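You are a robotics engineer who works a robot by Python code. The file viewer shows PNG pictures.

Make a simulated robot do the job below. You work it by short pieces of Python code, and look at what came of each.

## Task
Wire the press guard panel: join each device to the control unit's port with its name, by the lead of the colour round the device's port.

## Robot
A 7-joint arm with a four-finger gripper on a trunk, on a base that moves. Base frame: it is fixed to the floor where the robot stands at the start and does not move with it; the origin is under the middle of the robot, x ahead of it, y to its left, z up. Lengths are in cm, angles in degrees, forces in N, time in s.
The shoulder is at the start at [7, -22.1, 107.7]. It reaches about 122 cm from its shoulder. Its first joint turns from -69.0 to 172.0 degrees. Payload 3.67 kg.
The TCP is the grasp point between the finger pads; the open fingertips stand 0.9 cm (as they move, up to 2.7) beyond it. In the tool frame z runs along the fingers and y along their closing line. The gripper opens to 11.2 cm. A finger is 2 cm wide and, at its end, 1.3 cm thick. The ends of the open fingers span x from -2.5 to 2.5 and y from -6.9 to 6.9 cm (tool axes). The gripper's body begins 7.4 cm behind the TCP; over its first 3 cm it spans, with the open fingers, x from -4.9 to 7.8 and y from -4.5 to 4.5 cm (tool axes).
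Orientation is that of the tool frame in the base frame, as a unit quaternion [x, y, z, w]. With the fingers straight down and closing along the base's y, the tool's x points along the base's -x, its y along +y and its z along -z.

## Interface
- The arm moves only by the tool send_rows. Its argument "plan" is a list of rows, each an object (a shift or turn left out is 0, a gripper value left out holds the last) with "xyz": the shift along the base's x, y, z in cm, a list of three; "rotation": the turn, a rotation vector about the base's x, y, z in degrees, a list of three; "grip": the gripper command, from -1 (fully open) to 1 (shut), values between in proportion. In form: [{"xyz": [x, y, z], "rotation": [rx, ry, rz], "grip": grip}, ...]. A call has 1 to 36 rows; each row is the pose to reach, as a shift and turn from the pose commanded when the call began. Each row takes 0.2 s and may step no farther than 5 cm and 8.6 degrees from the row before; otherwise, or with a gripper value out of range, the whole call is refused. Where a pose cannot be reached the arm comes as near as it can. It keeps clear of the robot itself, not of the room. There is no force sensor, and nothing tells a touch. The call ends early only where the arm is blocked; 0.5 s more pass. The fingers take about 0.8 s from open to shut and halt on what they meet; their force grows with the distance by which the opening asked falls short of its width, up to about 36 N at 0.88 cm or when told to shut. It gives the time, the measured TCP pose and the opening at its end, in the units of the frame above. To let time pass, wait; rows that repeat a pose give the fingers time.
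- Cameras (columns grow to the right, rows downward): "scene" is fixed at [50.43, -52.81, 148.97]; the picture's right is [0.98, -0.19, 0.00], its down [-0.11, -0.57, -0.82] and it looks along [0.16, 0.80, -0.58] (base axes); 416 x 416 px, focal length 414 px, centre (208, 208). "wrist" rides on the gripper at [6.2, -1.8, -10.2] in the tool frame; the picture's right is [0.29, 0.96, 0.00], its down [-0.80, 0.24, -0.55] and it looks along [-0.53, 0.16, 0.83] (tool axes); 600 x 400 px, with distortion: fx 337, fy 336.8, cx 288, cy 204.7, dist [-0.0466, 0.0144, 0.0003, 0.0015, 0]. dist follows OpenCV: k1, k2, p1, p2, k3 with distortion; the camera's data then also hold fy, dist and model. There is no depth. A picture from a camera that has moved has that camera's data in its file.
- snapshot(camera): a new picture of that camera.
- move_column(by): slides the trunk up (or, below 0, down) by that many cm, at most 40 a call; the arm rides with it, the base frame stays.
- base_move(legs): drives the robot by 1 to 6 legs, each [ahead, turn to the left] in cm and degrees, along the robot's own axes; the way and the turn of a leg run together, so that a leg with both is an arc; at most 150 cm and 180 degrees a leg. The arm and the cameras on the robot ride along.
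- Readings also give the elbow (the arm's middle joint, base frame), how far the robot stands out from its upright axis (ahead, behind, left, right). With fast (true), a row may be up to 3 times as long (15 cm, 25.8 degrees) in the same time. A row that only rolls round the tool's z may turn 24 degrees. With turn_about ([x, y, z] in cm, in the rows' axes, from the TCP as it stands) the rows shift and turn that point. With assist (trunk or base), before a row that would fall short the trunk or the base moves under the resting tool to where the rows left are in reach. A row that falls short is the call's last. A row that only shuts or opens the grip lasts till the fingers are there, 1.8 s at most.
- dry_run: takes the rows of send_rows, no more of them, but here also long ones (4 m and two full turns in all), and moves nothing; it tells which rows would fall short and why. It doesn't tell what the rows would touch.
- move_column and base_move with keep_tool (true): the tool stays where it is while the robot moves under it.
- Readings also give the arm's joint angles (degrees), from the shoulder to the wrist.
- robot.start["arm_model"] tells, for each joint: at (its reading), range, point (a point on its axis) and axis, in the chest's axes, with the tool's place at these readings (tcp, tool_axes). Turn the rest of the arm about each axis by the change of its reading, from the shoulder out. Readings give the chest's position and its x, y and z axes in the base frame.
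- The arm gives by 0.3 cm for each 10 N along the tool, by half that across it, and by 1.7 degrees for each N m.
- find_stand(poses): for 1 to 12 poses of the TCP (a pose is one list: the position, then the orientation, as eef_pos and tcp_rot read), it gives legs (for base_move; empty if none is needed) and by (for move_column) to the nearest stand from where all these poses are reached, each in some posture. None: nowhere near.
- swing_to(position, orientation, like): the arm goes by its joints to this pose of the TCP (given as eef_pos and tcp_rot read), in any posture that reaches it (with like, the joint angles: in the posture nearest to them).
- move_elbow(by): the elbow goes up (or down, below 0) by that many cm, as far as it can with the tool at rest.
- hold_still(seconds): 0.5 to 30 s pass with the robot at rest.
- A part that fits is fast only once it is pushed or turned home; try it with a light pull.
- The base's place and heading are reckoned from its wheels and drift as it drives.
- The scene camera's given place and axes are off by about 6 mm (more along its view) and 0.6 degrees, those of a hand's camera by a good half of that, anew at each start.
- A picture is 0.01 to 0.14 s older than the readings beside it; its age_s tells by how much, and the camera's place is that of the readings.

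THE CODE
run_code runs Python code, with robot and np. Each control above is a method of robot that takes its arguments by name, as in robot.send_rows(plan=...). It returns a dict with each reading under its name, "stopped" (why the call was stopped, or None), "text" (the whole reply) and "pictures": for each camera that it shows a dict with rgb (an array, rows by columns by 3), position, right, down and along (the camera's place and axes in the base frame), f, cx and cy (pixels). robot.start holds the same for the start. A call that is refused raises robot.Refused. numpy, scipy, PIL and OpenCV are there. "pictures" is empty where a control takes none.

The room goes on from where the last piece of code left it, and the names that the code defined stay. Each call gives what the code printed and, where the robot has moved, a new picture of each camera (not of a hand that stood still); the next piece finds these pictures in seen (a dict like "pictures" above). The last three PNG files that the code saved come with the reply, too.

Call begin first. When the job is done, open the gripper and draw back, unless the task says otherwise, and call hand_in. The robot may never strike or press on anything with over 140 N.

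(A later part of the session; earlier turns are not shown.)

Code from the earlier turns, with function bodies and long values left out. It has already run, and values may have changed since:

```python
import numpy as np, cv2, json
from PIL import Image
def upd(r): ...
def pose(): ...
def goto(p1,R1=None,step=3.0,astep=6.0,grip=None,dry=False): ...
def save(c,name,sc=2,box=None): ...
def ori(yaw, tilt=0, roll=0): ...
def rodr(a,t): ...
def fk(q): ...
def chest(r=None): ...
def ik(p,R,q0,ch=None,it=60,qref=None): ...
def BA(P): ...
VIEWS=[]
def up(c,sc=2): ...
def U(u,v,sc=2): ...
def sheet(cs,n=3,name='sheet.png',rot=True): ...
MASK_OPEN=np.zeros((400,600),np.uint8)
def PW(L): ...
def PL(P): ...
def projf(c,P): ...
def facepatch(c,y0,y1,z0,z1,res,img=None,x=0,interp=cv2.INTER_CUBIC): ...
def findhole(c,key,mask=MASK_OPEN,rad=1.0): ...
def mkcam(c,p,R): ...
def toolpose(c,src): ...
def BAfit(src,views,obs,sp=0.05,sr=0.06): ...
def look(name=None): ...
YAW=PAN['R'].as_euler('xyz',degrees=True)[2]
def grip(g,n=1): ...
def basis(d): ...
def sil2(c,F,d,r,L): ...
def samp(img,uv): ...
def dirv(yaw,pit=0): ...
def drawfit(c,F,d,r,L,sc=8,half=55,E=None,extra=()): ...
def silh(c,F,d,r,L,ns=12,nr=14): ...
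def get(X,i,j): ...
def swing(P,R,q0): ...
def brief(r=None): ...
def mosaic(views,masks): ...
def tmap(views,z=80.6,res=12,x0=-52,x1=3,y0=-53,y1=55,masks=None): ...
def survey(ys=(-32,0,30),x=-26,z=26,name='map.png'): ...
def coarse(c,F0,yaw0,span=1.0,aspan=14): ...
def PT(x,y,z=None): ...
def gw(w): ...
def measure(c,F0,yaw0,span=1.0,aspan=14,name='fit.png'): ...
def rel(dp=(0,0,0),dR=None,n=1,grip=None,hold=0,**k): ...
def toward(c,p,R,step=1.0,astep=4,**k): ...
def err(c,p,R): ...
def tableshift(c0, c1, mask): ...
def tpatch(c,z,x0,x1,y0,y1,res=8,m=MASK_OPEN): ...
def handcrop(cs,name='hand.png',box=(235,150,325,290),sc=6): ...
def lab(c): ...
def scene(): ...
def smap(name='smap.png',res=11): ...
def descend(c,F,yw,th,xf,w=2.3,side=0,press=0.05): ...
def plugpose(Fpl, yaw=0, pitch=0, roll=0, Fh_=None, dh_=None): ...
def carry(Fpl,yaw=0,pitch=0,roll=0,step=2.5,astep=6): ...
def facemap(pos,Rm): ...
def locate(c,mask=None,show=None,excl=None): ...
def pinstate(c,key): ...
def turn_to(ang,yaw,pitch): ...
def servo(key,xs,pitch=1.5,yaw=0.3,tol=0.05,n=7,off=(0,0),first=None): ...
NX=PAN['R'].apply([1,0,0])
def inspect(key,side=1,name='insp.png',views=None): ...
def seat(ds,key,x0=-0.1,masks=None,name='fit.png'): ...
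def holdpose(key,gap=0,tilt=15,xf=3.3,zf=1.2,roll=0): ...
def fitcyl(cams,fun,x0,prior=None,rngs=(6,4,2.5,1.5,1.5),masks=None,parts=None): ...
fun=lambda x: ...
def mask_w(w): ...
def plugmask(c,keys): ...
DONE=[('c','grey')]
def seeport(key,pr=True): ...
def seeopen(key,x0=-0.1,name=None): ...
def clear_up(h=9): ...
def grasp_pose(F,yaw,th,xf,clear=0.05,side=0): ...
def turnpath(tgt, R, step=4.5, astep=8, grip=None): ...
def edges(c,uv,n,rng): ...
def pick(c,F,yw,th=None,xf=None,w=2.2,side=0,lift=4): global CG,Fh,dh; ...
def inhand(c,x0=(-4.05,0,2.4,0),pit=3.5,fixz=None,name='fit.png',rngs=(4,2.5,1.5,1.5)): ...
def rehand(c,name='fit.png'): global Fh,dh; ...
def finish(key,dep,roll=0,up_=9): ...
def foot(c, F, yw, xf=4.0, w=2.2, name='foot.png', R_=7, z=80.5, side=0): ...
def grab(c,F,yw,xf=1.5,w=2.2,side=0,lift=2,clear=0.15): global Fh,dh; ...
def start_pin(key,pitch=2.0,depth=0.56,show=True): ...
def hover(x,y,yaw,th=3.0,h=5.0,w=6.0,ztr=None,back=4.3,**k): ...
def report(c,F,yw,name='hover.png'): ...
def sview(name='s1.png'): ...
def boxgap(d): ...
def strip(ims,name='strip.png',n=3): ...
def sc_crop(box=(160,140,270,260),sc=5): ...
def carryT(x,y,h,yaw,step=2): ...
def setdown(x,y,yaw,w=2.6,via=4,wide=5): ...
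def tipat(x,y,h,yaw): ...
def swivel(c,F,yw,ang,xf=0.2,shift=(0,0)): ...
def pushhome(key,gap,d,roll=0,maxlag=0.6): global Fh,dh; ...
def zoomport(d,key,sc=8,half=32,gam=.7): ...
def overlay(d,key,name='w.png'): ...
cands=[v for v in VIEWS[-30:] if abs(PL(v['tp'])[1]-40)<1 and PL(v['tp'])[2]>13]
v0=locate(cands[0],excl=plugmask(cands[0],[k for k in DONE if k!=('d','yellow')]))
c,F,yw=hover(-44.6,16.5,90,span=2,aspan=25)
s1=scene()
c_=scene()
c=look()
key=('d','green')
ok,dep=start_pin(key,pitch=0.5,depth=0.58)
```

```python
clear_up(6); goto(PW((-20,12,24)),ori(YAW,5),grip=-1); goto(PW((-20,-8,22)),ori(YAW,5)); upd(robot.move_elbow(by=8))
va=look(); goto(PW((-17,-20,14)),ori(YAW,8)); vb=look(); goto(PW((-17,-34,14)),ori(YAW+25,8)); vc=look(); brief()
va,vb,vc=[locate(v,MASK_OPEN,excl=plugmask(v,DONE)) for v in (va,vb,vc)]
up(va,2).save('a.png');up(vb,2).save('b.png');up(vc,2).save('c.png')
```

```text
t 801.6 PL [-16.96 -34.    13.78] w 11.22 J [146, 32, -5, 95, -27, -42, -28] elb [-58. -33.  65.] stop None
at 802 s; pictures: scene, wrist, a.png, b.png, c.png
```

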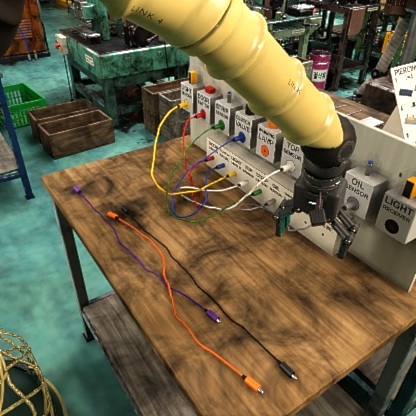

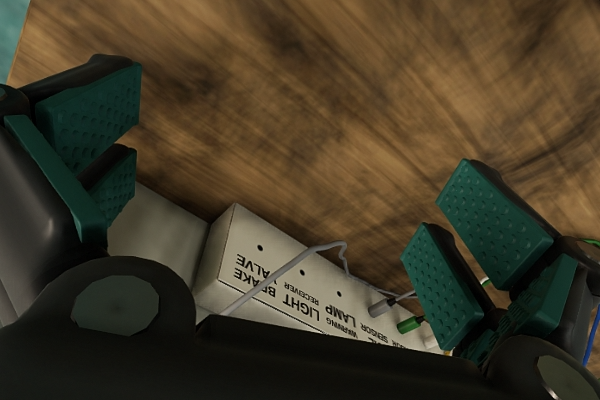

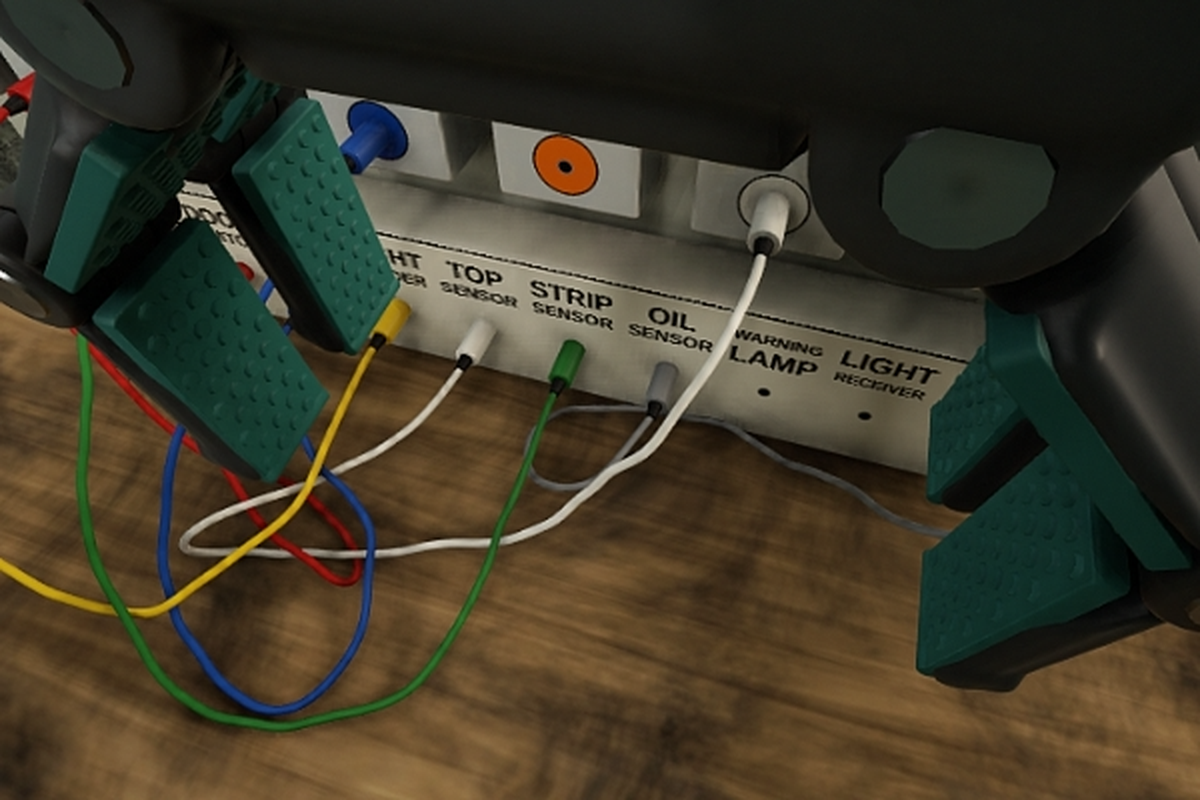

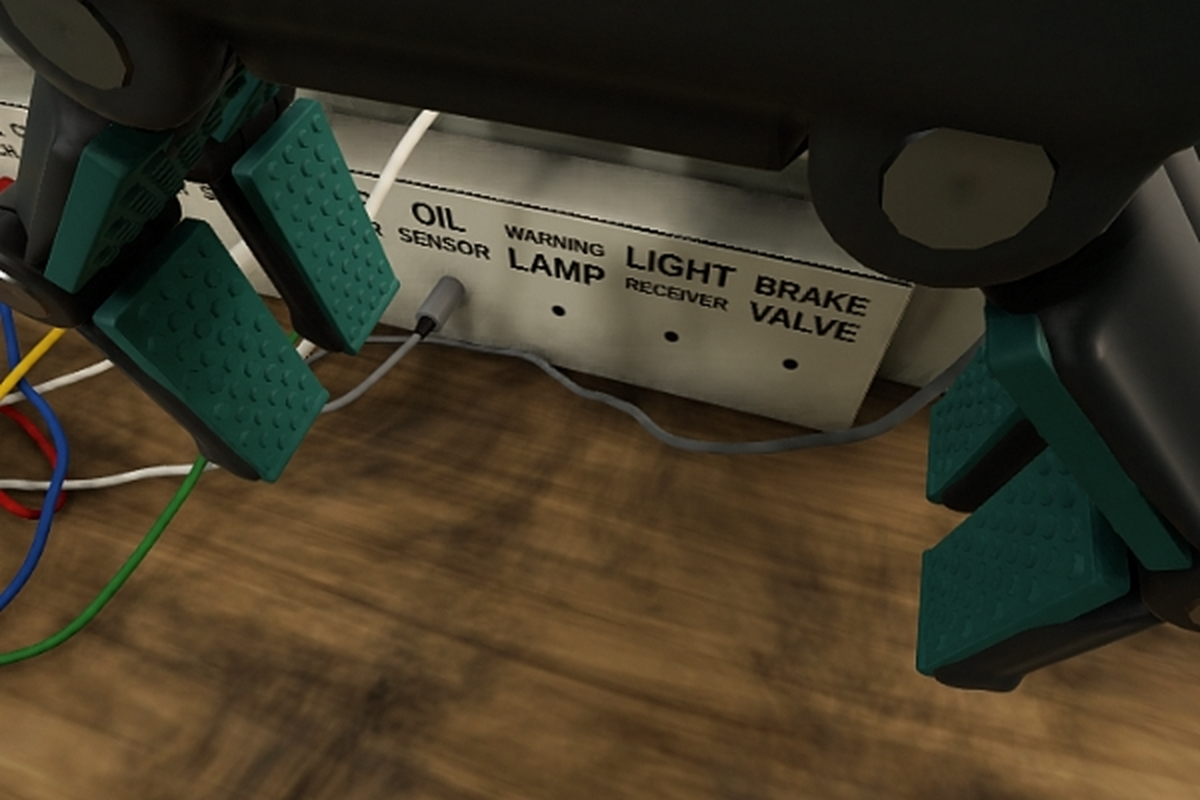

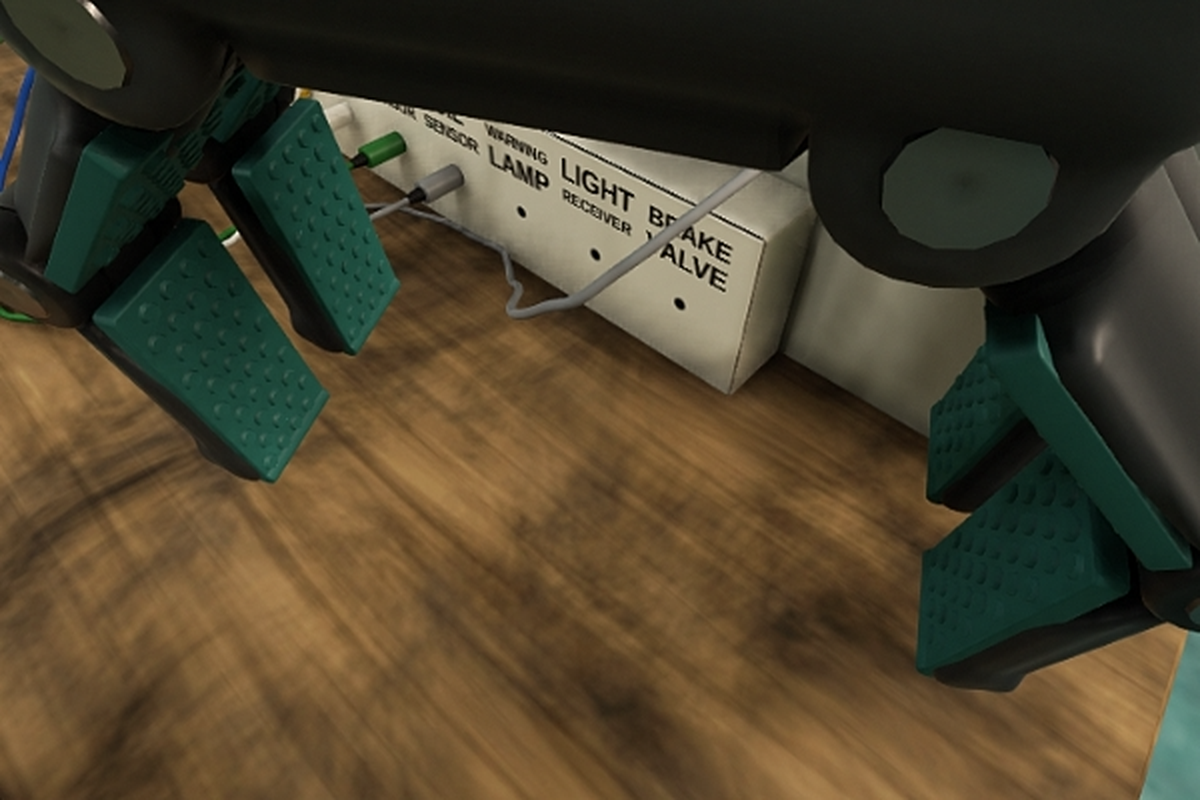

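```python
def dens(P,n=12):
    P=np.array(P,float);return np.vstack([np.linspace(a,b,n,endpoint=False) for a,b in zip(P[:-1],P[1:])]+[P[-1:]])
U=lambda P:np.array([599.75,399.75])-np.array(P,float)/2
def rayof(c,uv):
    from scipy.optimize import least_squares
    p0=np.array(c['position']);A=np.array([c['right'],c['down'],c['along']])
    f=lambda x:projf(c,(p0+20*(x[0]*A[0]+x[1]*A[1]+A[2]))[None])[0]-uv
    x=least_squares(f,[0.,0.]).x;v=x[0]*A[0]+x[1]*A[1]+A[2];return p0,v/np.linalg.norm(v)
def trace(c,pts,others,rng=(8,45)):
    out=[]
    for uv in pts:
        p0,v=rayof(c,uv);P=p0+np.arange(*rng,.05)[:,None]*v;L=np.array([PL(p) for p in P]);cost=np.where((L[:,0]>0)|(L[:,2]<-4.6),1e4,0.)
        for o,poly,w in others:
            q=projf(o,P);cost=cost+w*np.min(((q[:,None]-dens(poly)[None])**2).sum(2),1)
        i=np.argmin(cost);out.append(L[i]);print(L[i].round(1),round(np.sqrt(cost[i]),1))
    return np.array(out)
pb=U([(480,346),(535,357),(560,378),(590,395),(630,408),(660,435),(700,447),(750,448),(800,443),(870,430),(920,402),(978,350)])
pc=U([(410,210),(460,228),(505,255),(510,278),(519,287),(511,308),(520,315),(578,300),(620,270),(680,225),(755,172)])
ps=np.array([(720,395),(750,418),(770,435),(780,450),(783,465),(795,478),(805,484),(860,473),(930,438),(1010,392)])/4+[90,110]-.5
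G=trace(vb,pb,[(vc,pc,1),(s1,ps,2)])
```

```text
[-2.3 -8.4 -1.5] 1.0
[ -1.7 -11.2  -2. ] 1.1
[ -2.  -12.6  -2.9] 1.3
[ -3.  -14.7  -2.3] 0.5
[ -3.  -16.8  -2.6] 1.9
[ -7.3 -19.2   1.4] 0.5
[ -8.3 -20.9   2.7] 0.8
[ -9.2 -22.7   4.5] 0.7
[ -9.6 -24.2   6. ] 1.1
[ -9.7 -26.    7.5] 0.6
[ -9.4 -27.1   8.9] 1.0
[ -8.2 -28.2  10.3] 1.9
at 802 s; pictures: none, as the robot has not moved
```

```python
Rg=ori(YAW+45,0,-12); P0=np.array([-7.3,-19.2,1.4]); loc=np.array([1.5,0,1.65])
pg=PW(P0)-Rg.apply(loc); print(PL(pg))
goto(PW((-16,-24,14)),Rg,grip=gw(3.2)); goto(pg-Rg.apply([0,0,6])-NX*2,Rg); goto(pg-Rg.apply([0,0,3.5]),Rg,step=1.5); brief()
def marks(d,P,name='w.png',col=(0,255,255)):
    im=np.array(up(d,2)); uv=projf(d,np.array([PW(p) for p in P]))
    for u,v in uv: cv2.circle(im,(int(round((599.75-u)*2)),int(round((399.75-v)*2))),3,col,-1)
    Image.fromarray((255*(im/255.)**.8).astype(np.uint8)).save(name)
c=look(); marks(c,G); sview()
```

```text
[ -6.48 -17.9    3.01]
t 806.8 PL [ -6.96 -17.33   6.35] w 3.15 J [131, 14, 3, 88, -32, -36, -27] elb [-45. -16.  61.] stop None
at 807 s; pictures: scene, wrist, w.png, s1.png
```

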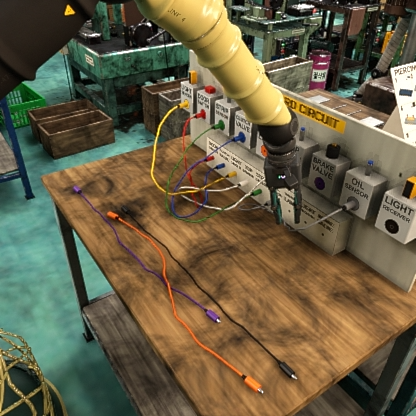

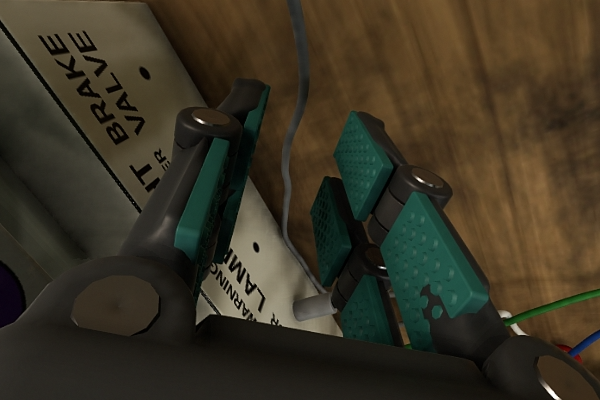

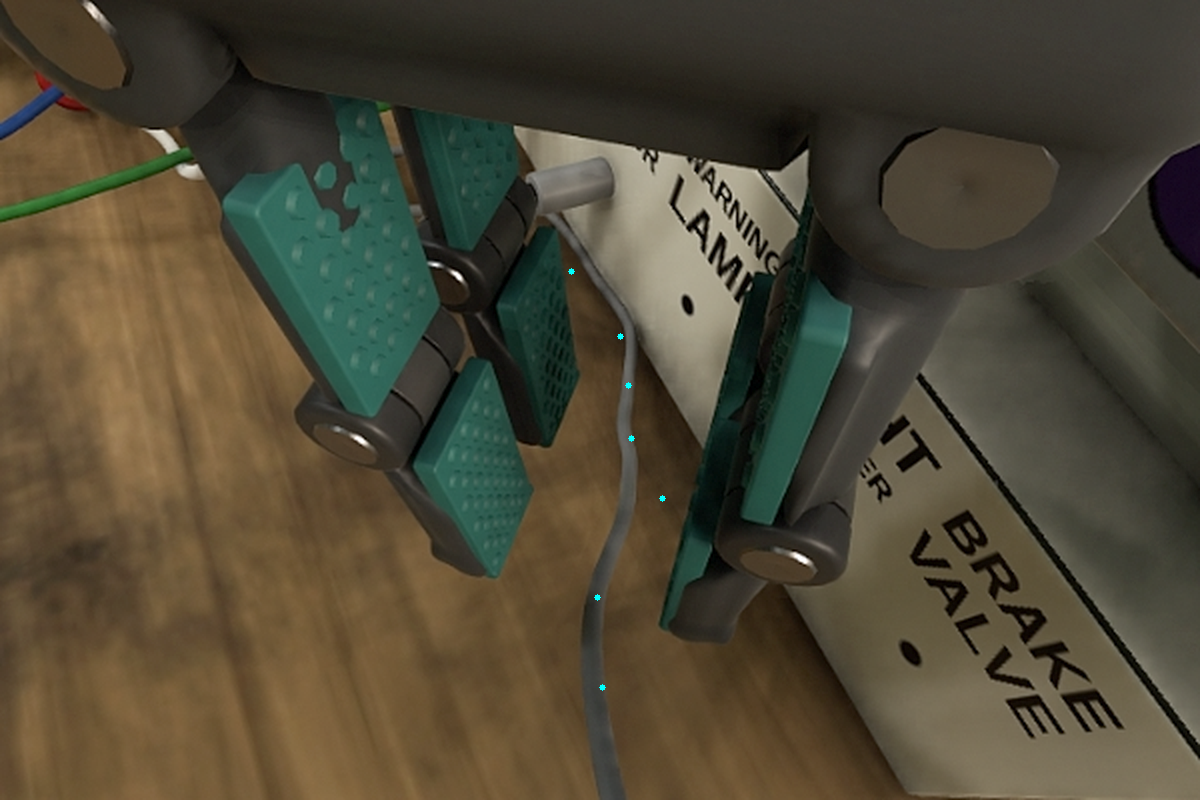

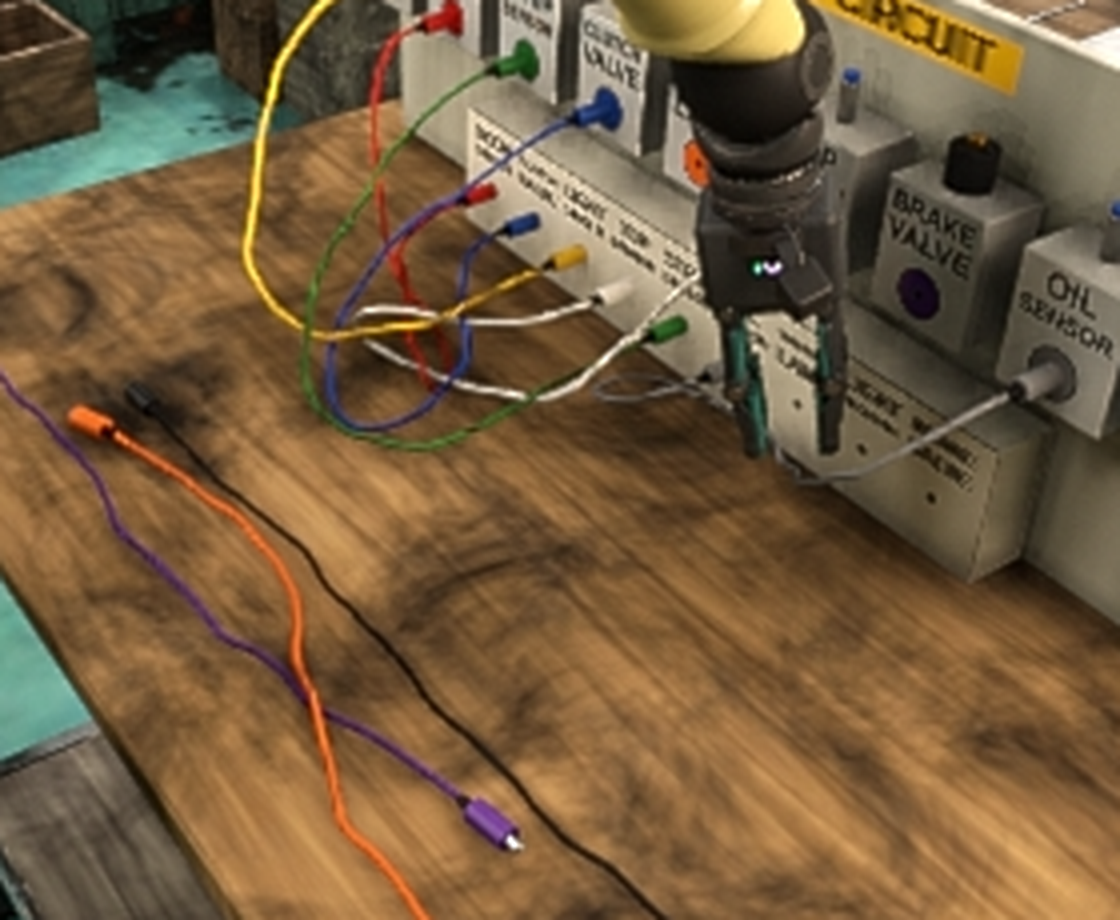

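```python
goto(pg,Rg,step=1); grip(1); brief()
def pinchto(P,yaw,roll,step=1):
    R=ori(YAW+yaw,0,roll);return goto(PW(P)-R.apply(loc),R,step=step,astep=4)
pinchto((-9.5,-24,-0.6),62,-14); brief(); c=look(); up(c,2).save('w.png'); sview()
```

```text
t 808.6 PL [ -6.47 -17.98   3.13] w 0.33 J [128, 14, 3, 87, -33, -34, -27] elb [-44. -17.  59.] stop None
t 810.3 PL [ -9.24 -22.33   0.95] w 0.33 J [129, 20, 2, 92, -41, -27, -41] elb [-46. -22.  59.] stop None
at 810 s; pictures: scene, wrist, w.png, s1.png
```

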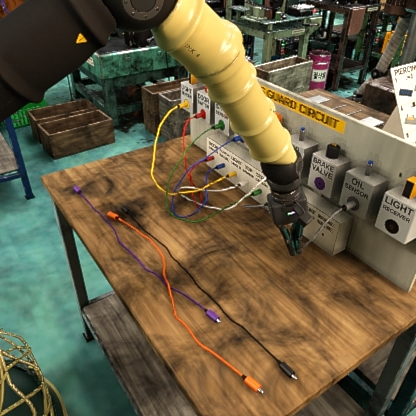

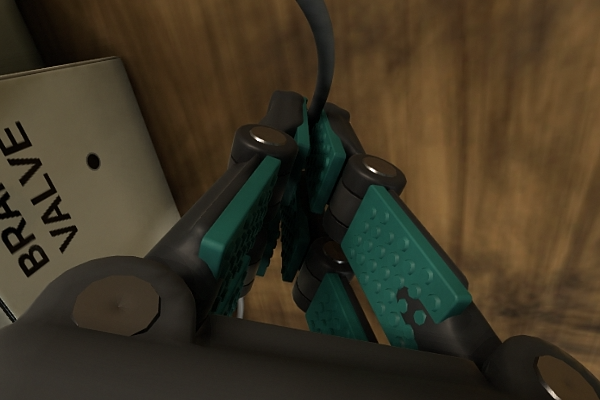

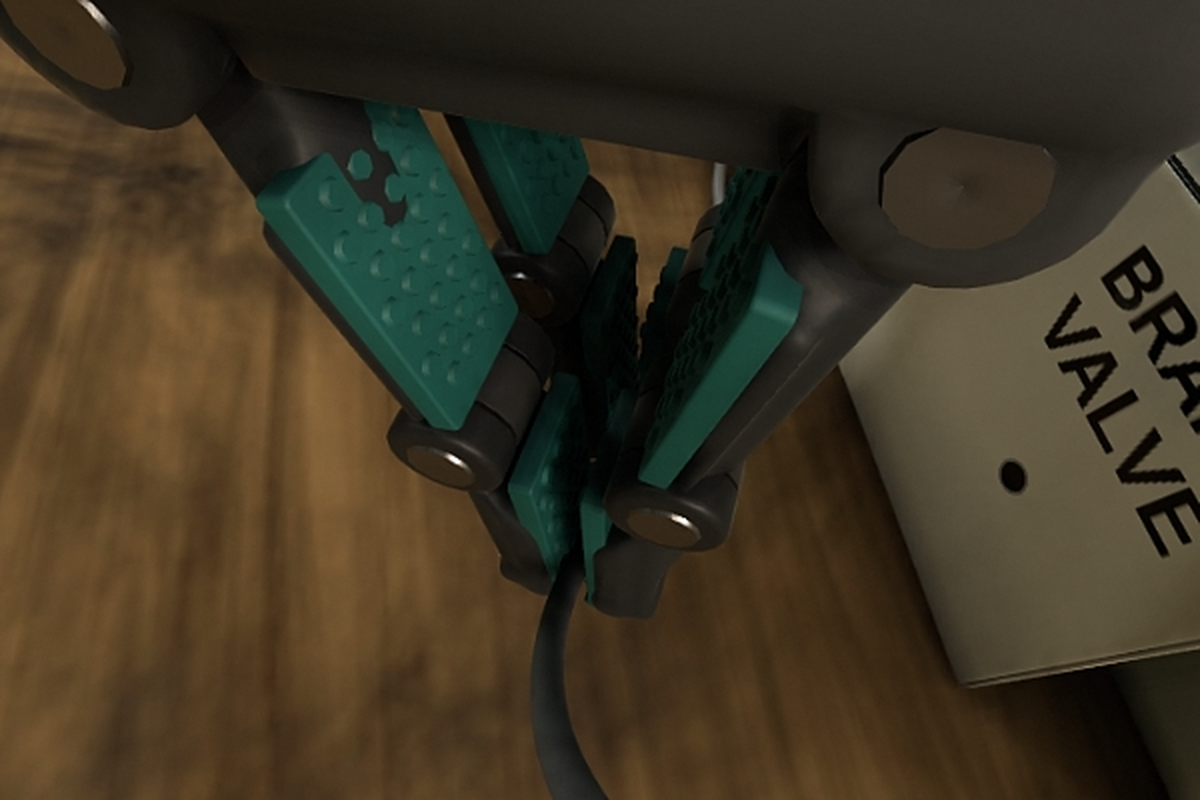

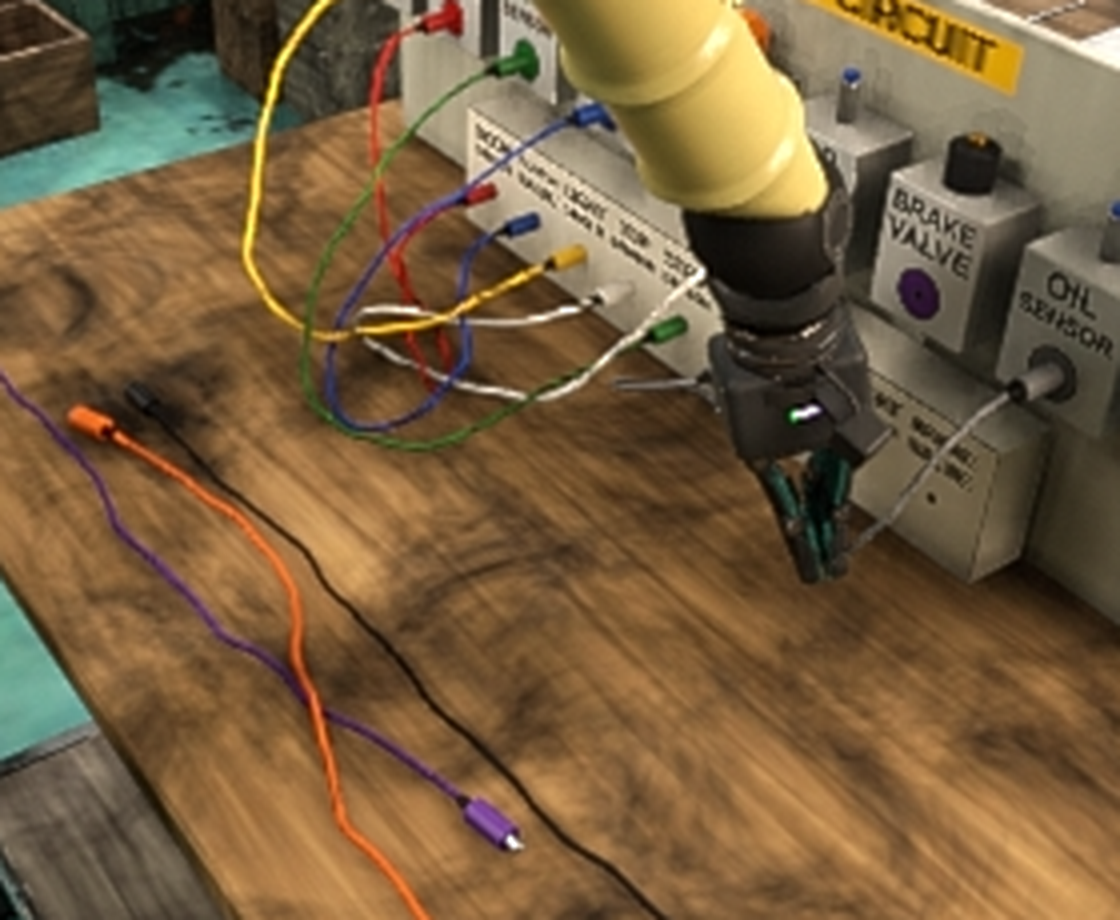

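```python
pinchto((-10.3,-30,-2.4),70,-15); brief(); sview('s0.png')
grip(gw(3)); p,R=pose(); goto(p-NX*1.0+[0,0,4],R,step=1.5); goto(p-NX*6+[0,0,9],R,step=2); goto(PW((-18,-21,13)),ori(YAW,8),grip=gw(8)); upd(robot.move_elbow(by=8)); brief()
vb=look(); up(vb,2).save('b.png'); s1=sview()
```

```text
t 812.3 PL [-10.04 -28.5   -0.7 ] w 0.33 J [129, 27, 2, 92, -46, -25, -50] elb [-47. -28.  57.] stop None
t 819.7 PL [-18.   -21.04  12.9 ] w 8.02 J [144, 10, -11, 104, 0, -31, -13] elb [-53. -15.  70.] stop None
at 820 s; pictures: scene, wrist, s0.png, b.png, s1.png
```

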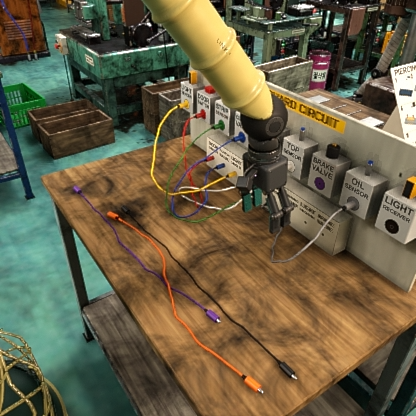

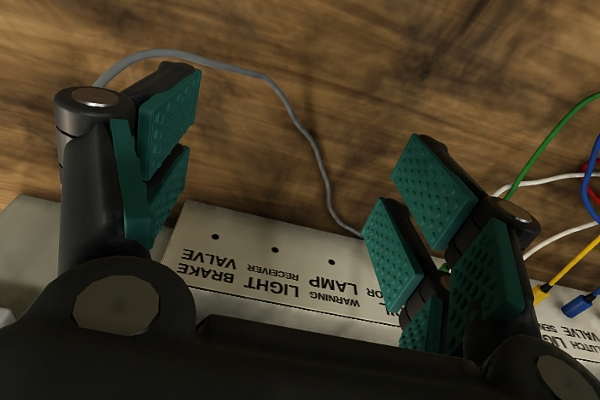

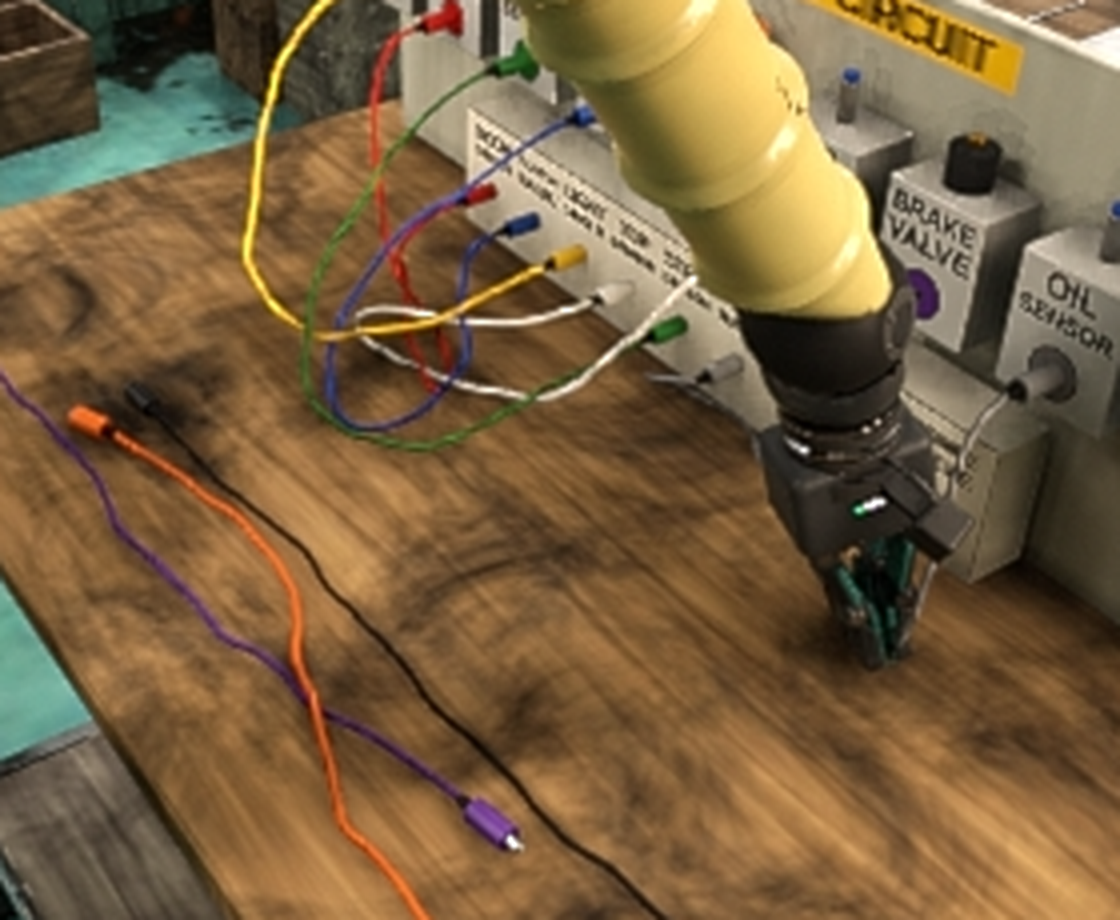

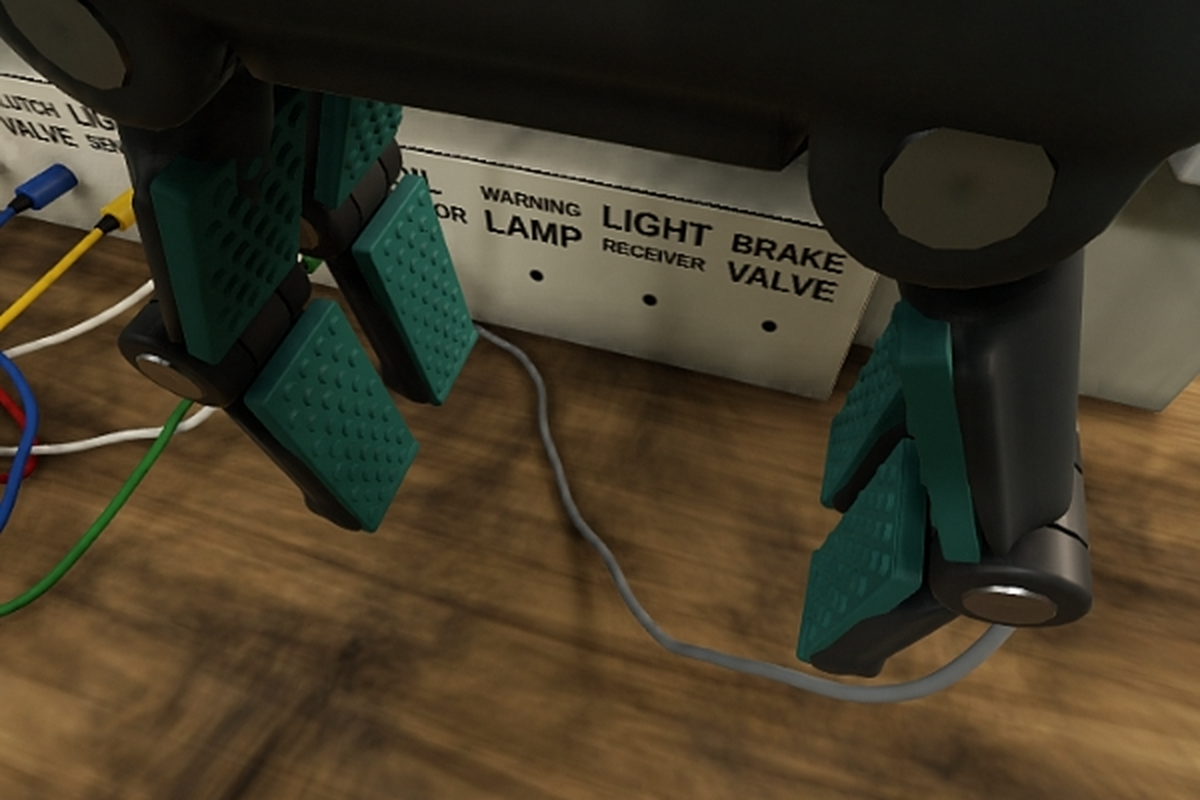

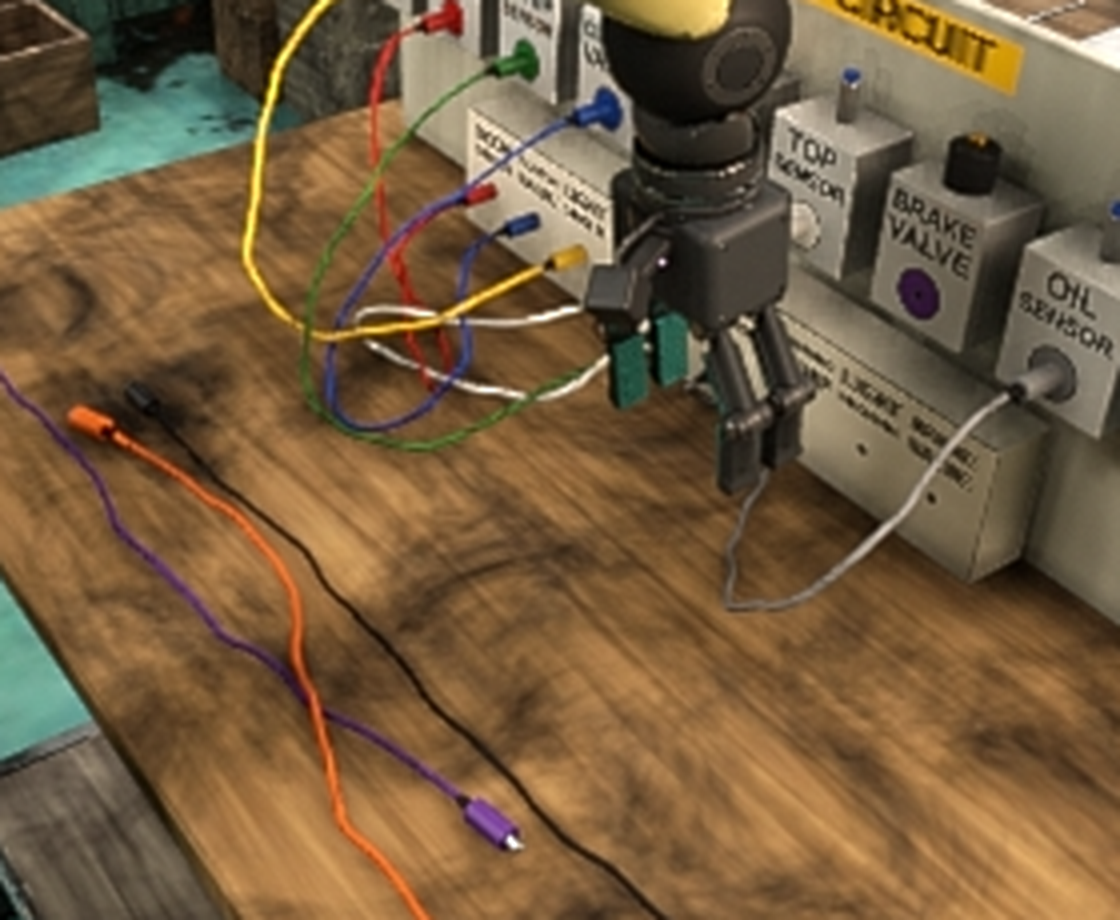

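```python
goto(PW((-22,-34,15)),ori(YAW+25,8),grip=-1); vc=look(); up(vc,2).save('c.png'); brief()
```

```text
t 821.3 PL [-22.11 -34.03  14.89] w 11.19 J [151, 27, -14, 102, -15, -38, -38] elb [-60. -29.  69.] stop None
at 821 s; pictures: scene, wrist, c.png
```

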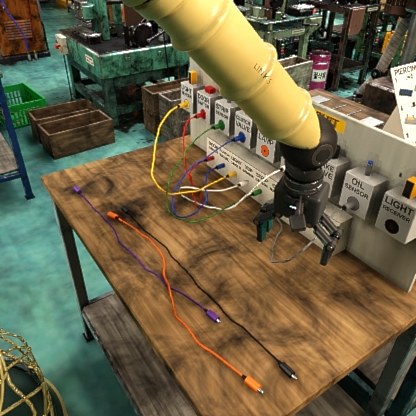

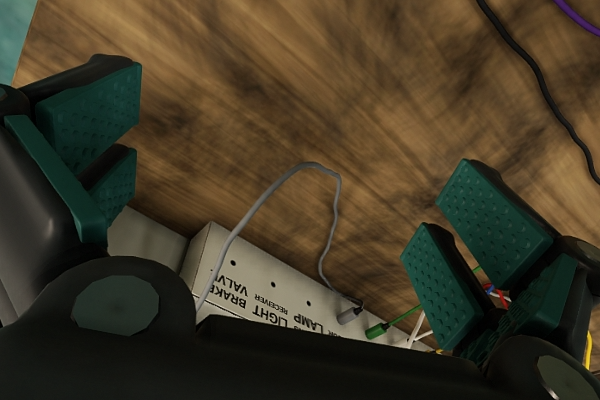

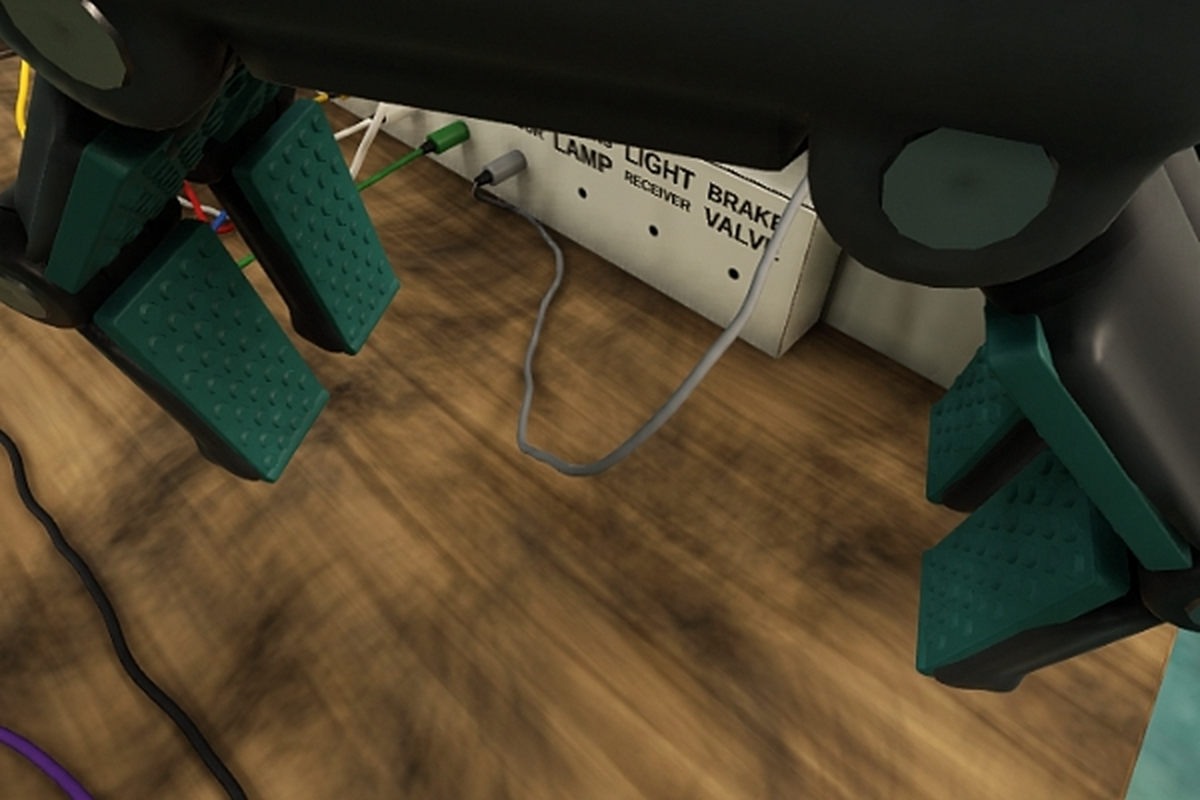

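```python
pb=U([(478,328),(520,355),(540,385),(545,435),(562,485),(580,522),(610,560),(635,608),(675,648),(740,665),(800,680),(870,696),(930,686),(975,660),(1005,630)])
pc=U([(476,195),(510,207),(540,228),(560,258),(555,285),(543,305),(528,365),(528,400),(521,440),(530,452),(560,467),(595,469),(640,438),(690,385),(735,328),(770,255),(805,190)])
ps=np.array([(765,470),(748,500),(738,535),(728,555),(730,580),(727,604),(740,608),(780,606),(820,587),(860,555),(895,520),(945,455),(975,422),(1010,395)])/4+[90,110]-.5
G=trace(vc,pc,[(vb,pb,1),(s1,ps,.5)],rng=(8,45))
```

```text
[-11.4 -16.2   6.9] 14.0
[ -6.5 -12.4   2.2] 12.0
[ -3.2 -11.2  -1.5] 8.0
[ -3.1 -12.8  -3.1] 4.8
[ -4.3 -13.5  -4.3] 0.5
[ -6.3 -14.4  -4.1] 0.6
[-10.5 -17.6  -4.1] 0.3
[-12.6 -19.9  -3.6] 0.4
[-15.5 -22.6  -1.9] 0.3
[-16.  -23.8  -1.3] 0.3
[-16.9 -26.9   1.5] 0.3
[-17.4 -29.3   4.1] 0.3
[-16.5 -30.5   6.3] 1.1
[-14.5 -30.9   7.6] 42.3
[-12.5 -31.1   8.9] 90.2
[-10.6 -30.8  10.8] 142.8
[  8.1 -23.4   1.7] 182.4
at 821 s; pictures: none, as the robot has not moved
```

```python
key=('c','green'); p,R=holdpose(key,0.08)
goto(PW((-20,-20,22)),ori(YAW,10),grip=gw(4)); goto(PW((-12,0,21)),R); upd(robot.move_elbow(by=6)); goto(p-NX*3.5+[0,0,9],R,step=2); c=look(); up(c,2).save('w.png'); brief(); sview()
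```

```text
t 828.7 PL [-7.04  0.2   9.2 ] w 4.01 J [134, -5, -1, 93, 6, -26, 0] elb [-47.   0.  64.] stop None
at 829 s; pictures: scene, wrist, w.png, s1.png
```

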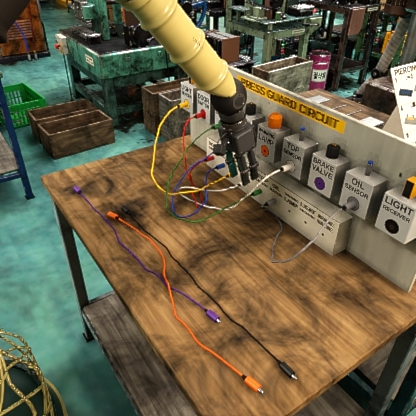

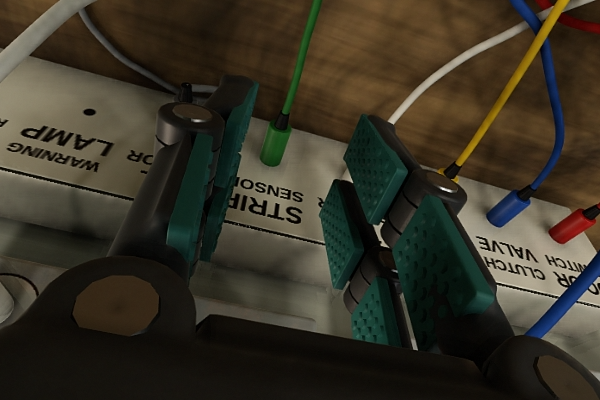

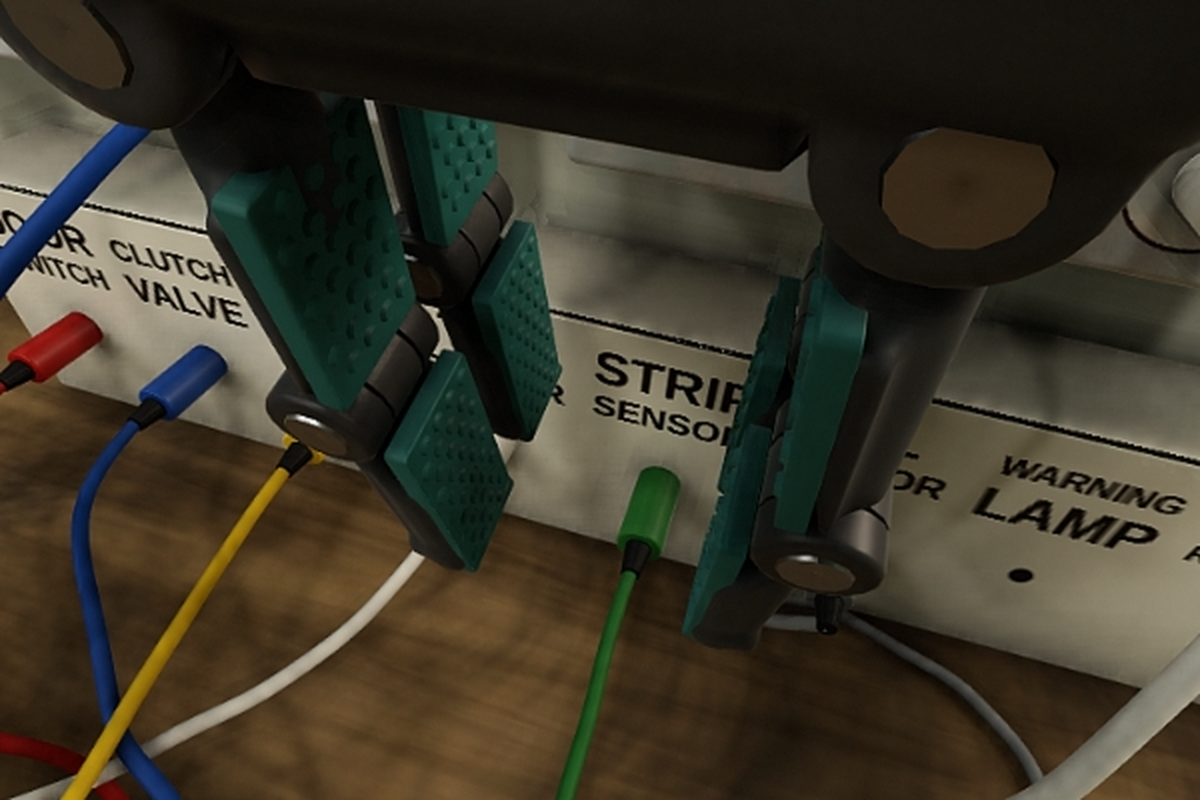

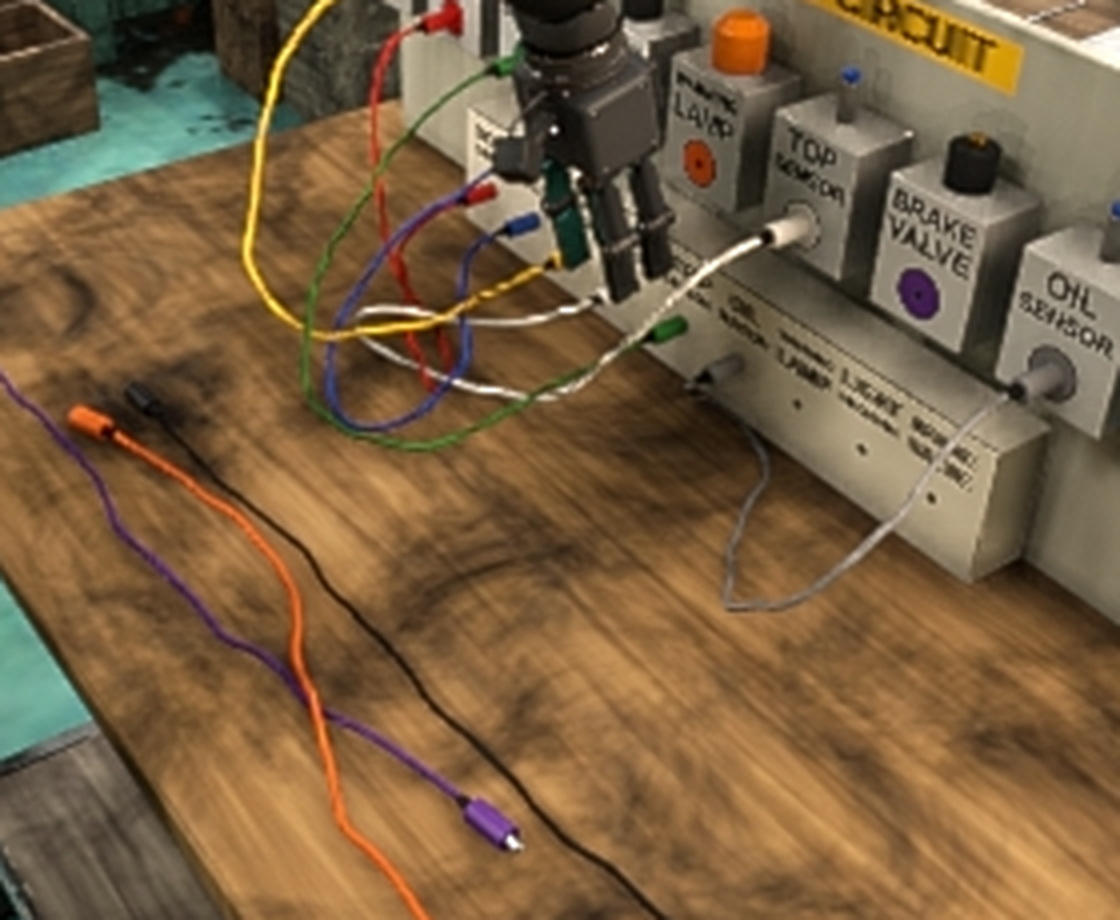

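```python
goto(p-NX*0.7+[0,0,1],R,step=1.5); goto(p-NX*0.2,R,step=.6); d,x=seeopen(key,-0.08,name='seat0.png'); dg0=d
seat([d],('c','grey'),0,masks=[np.ones((400,600),bool)],name='seatg.png')
d,x=pushhome(key,-x[0],d,0,maxlag=0.65)
```

```text
seat ('c', 'green') gap 0.036 yaw,pitch [0.1 0.2] yz [-0.01 -0.02] res 0.21
seat ('c', 'grey') gap 0.043 yaw,pitch [-1.3  0. ] yz [0. 0.] res 0.19
held [-3.31  0.03  1.22] w 1.45
  cmd 1.18 tip [ 0.84  0.   -0.  ]
  cmd 1.31 tip [ 0.85  0.   -0.01]
light pull gave -0.003
seat ('c', 'green') gap -0.01 yaw,pitch [-0.3  1.2] yz [-0.02 -0.01] res 0.18
at 837 s; pictures: scene, wrist, seat0.png, seatg.png, seat.png
```

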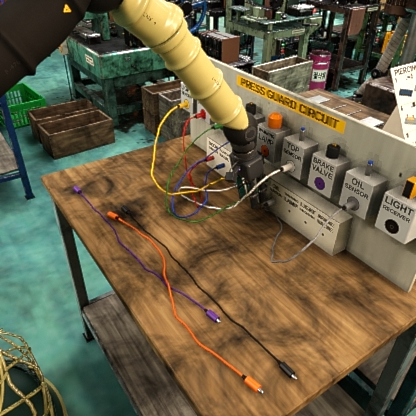

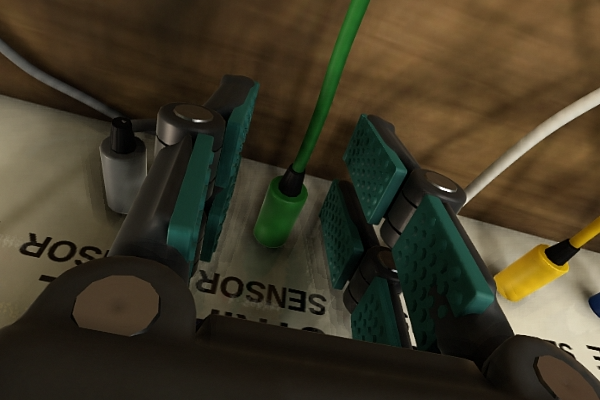

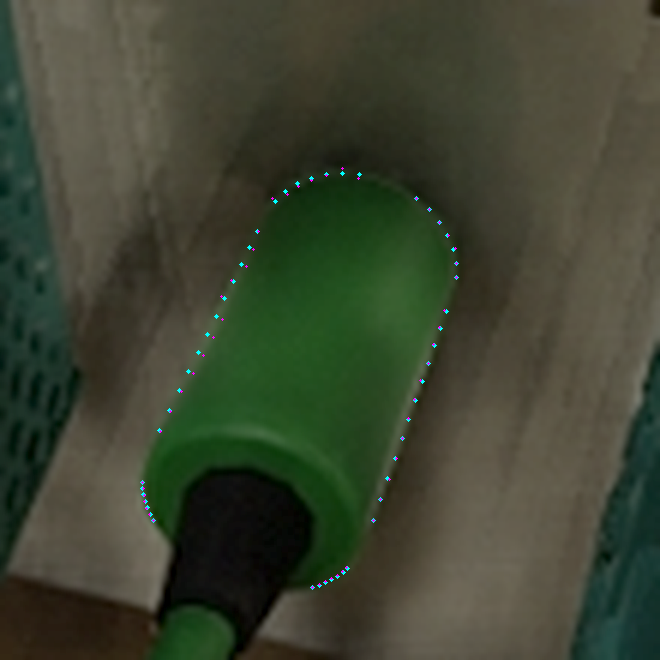

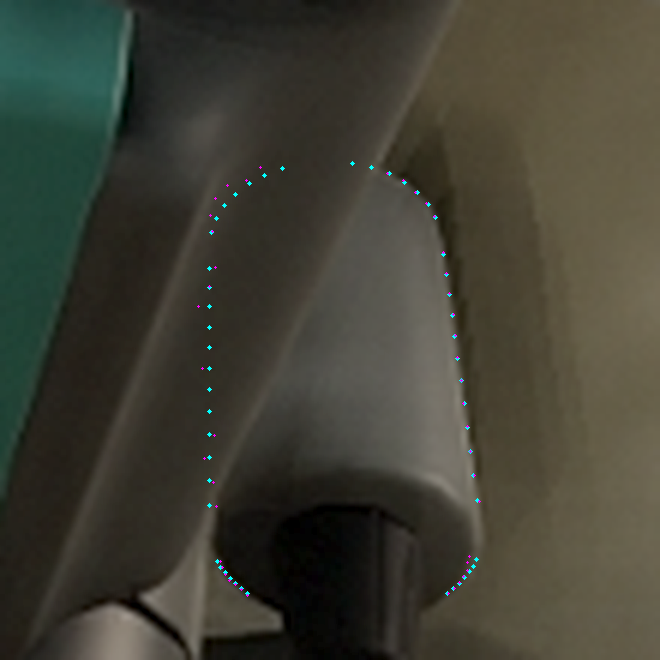

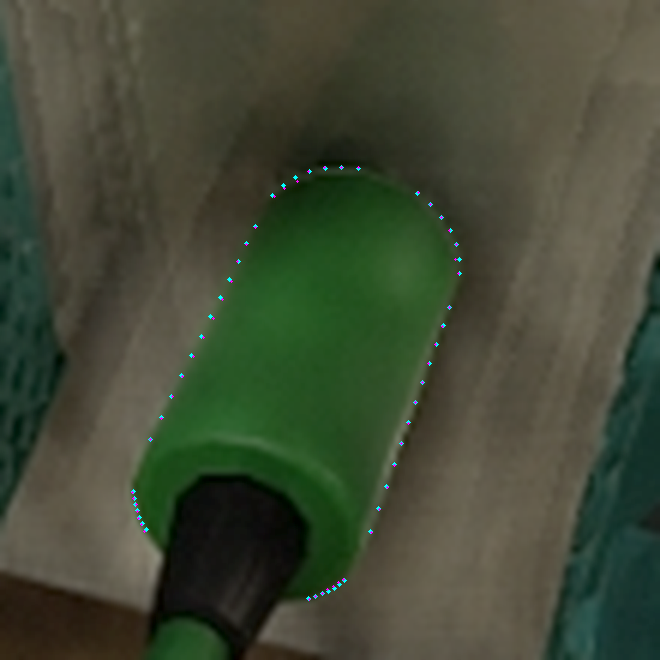

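```python
clear_up(9); rel(-NX*4+[0,0,10],n=4); goto(PW((-28,-15,22)),ori(YAW-25,3)); goto(PW((-38,-40,14)),ori(YAW-75,3),grip=gw(6)); brief()
c,F,yw=hover(-38.3,-45.5,-78,span=2,aspan=25); up(c,2).save('w.png')
```

```text
t 844.6 PL [-38.15 -40.02  13.97] w 5.94 J [150, 9, -38, 117, 19, -33, 24] elb [-58. -15.  73.] stop None
t 845.9 PL [-39.35 -41.28   3.15] w 5.94 J [142, 16, -35, 118, 21, -22, 23] elb [-53. -22.  68.] stop None
plug [-38.38 -45.35] yaw -78.1 res 0.23 score 15.8
at 846 s; pictures: scene, wrist, hover.png, w.png
```

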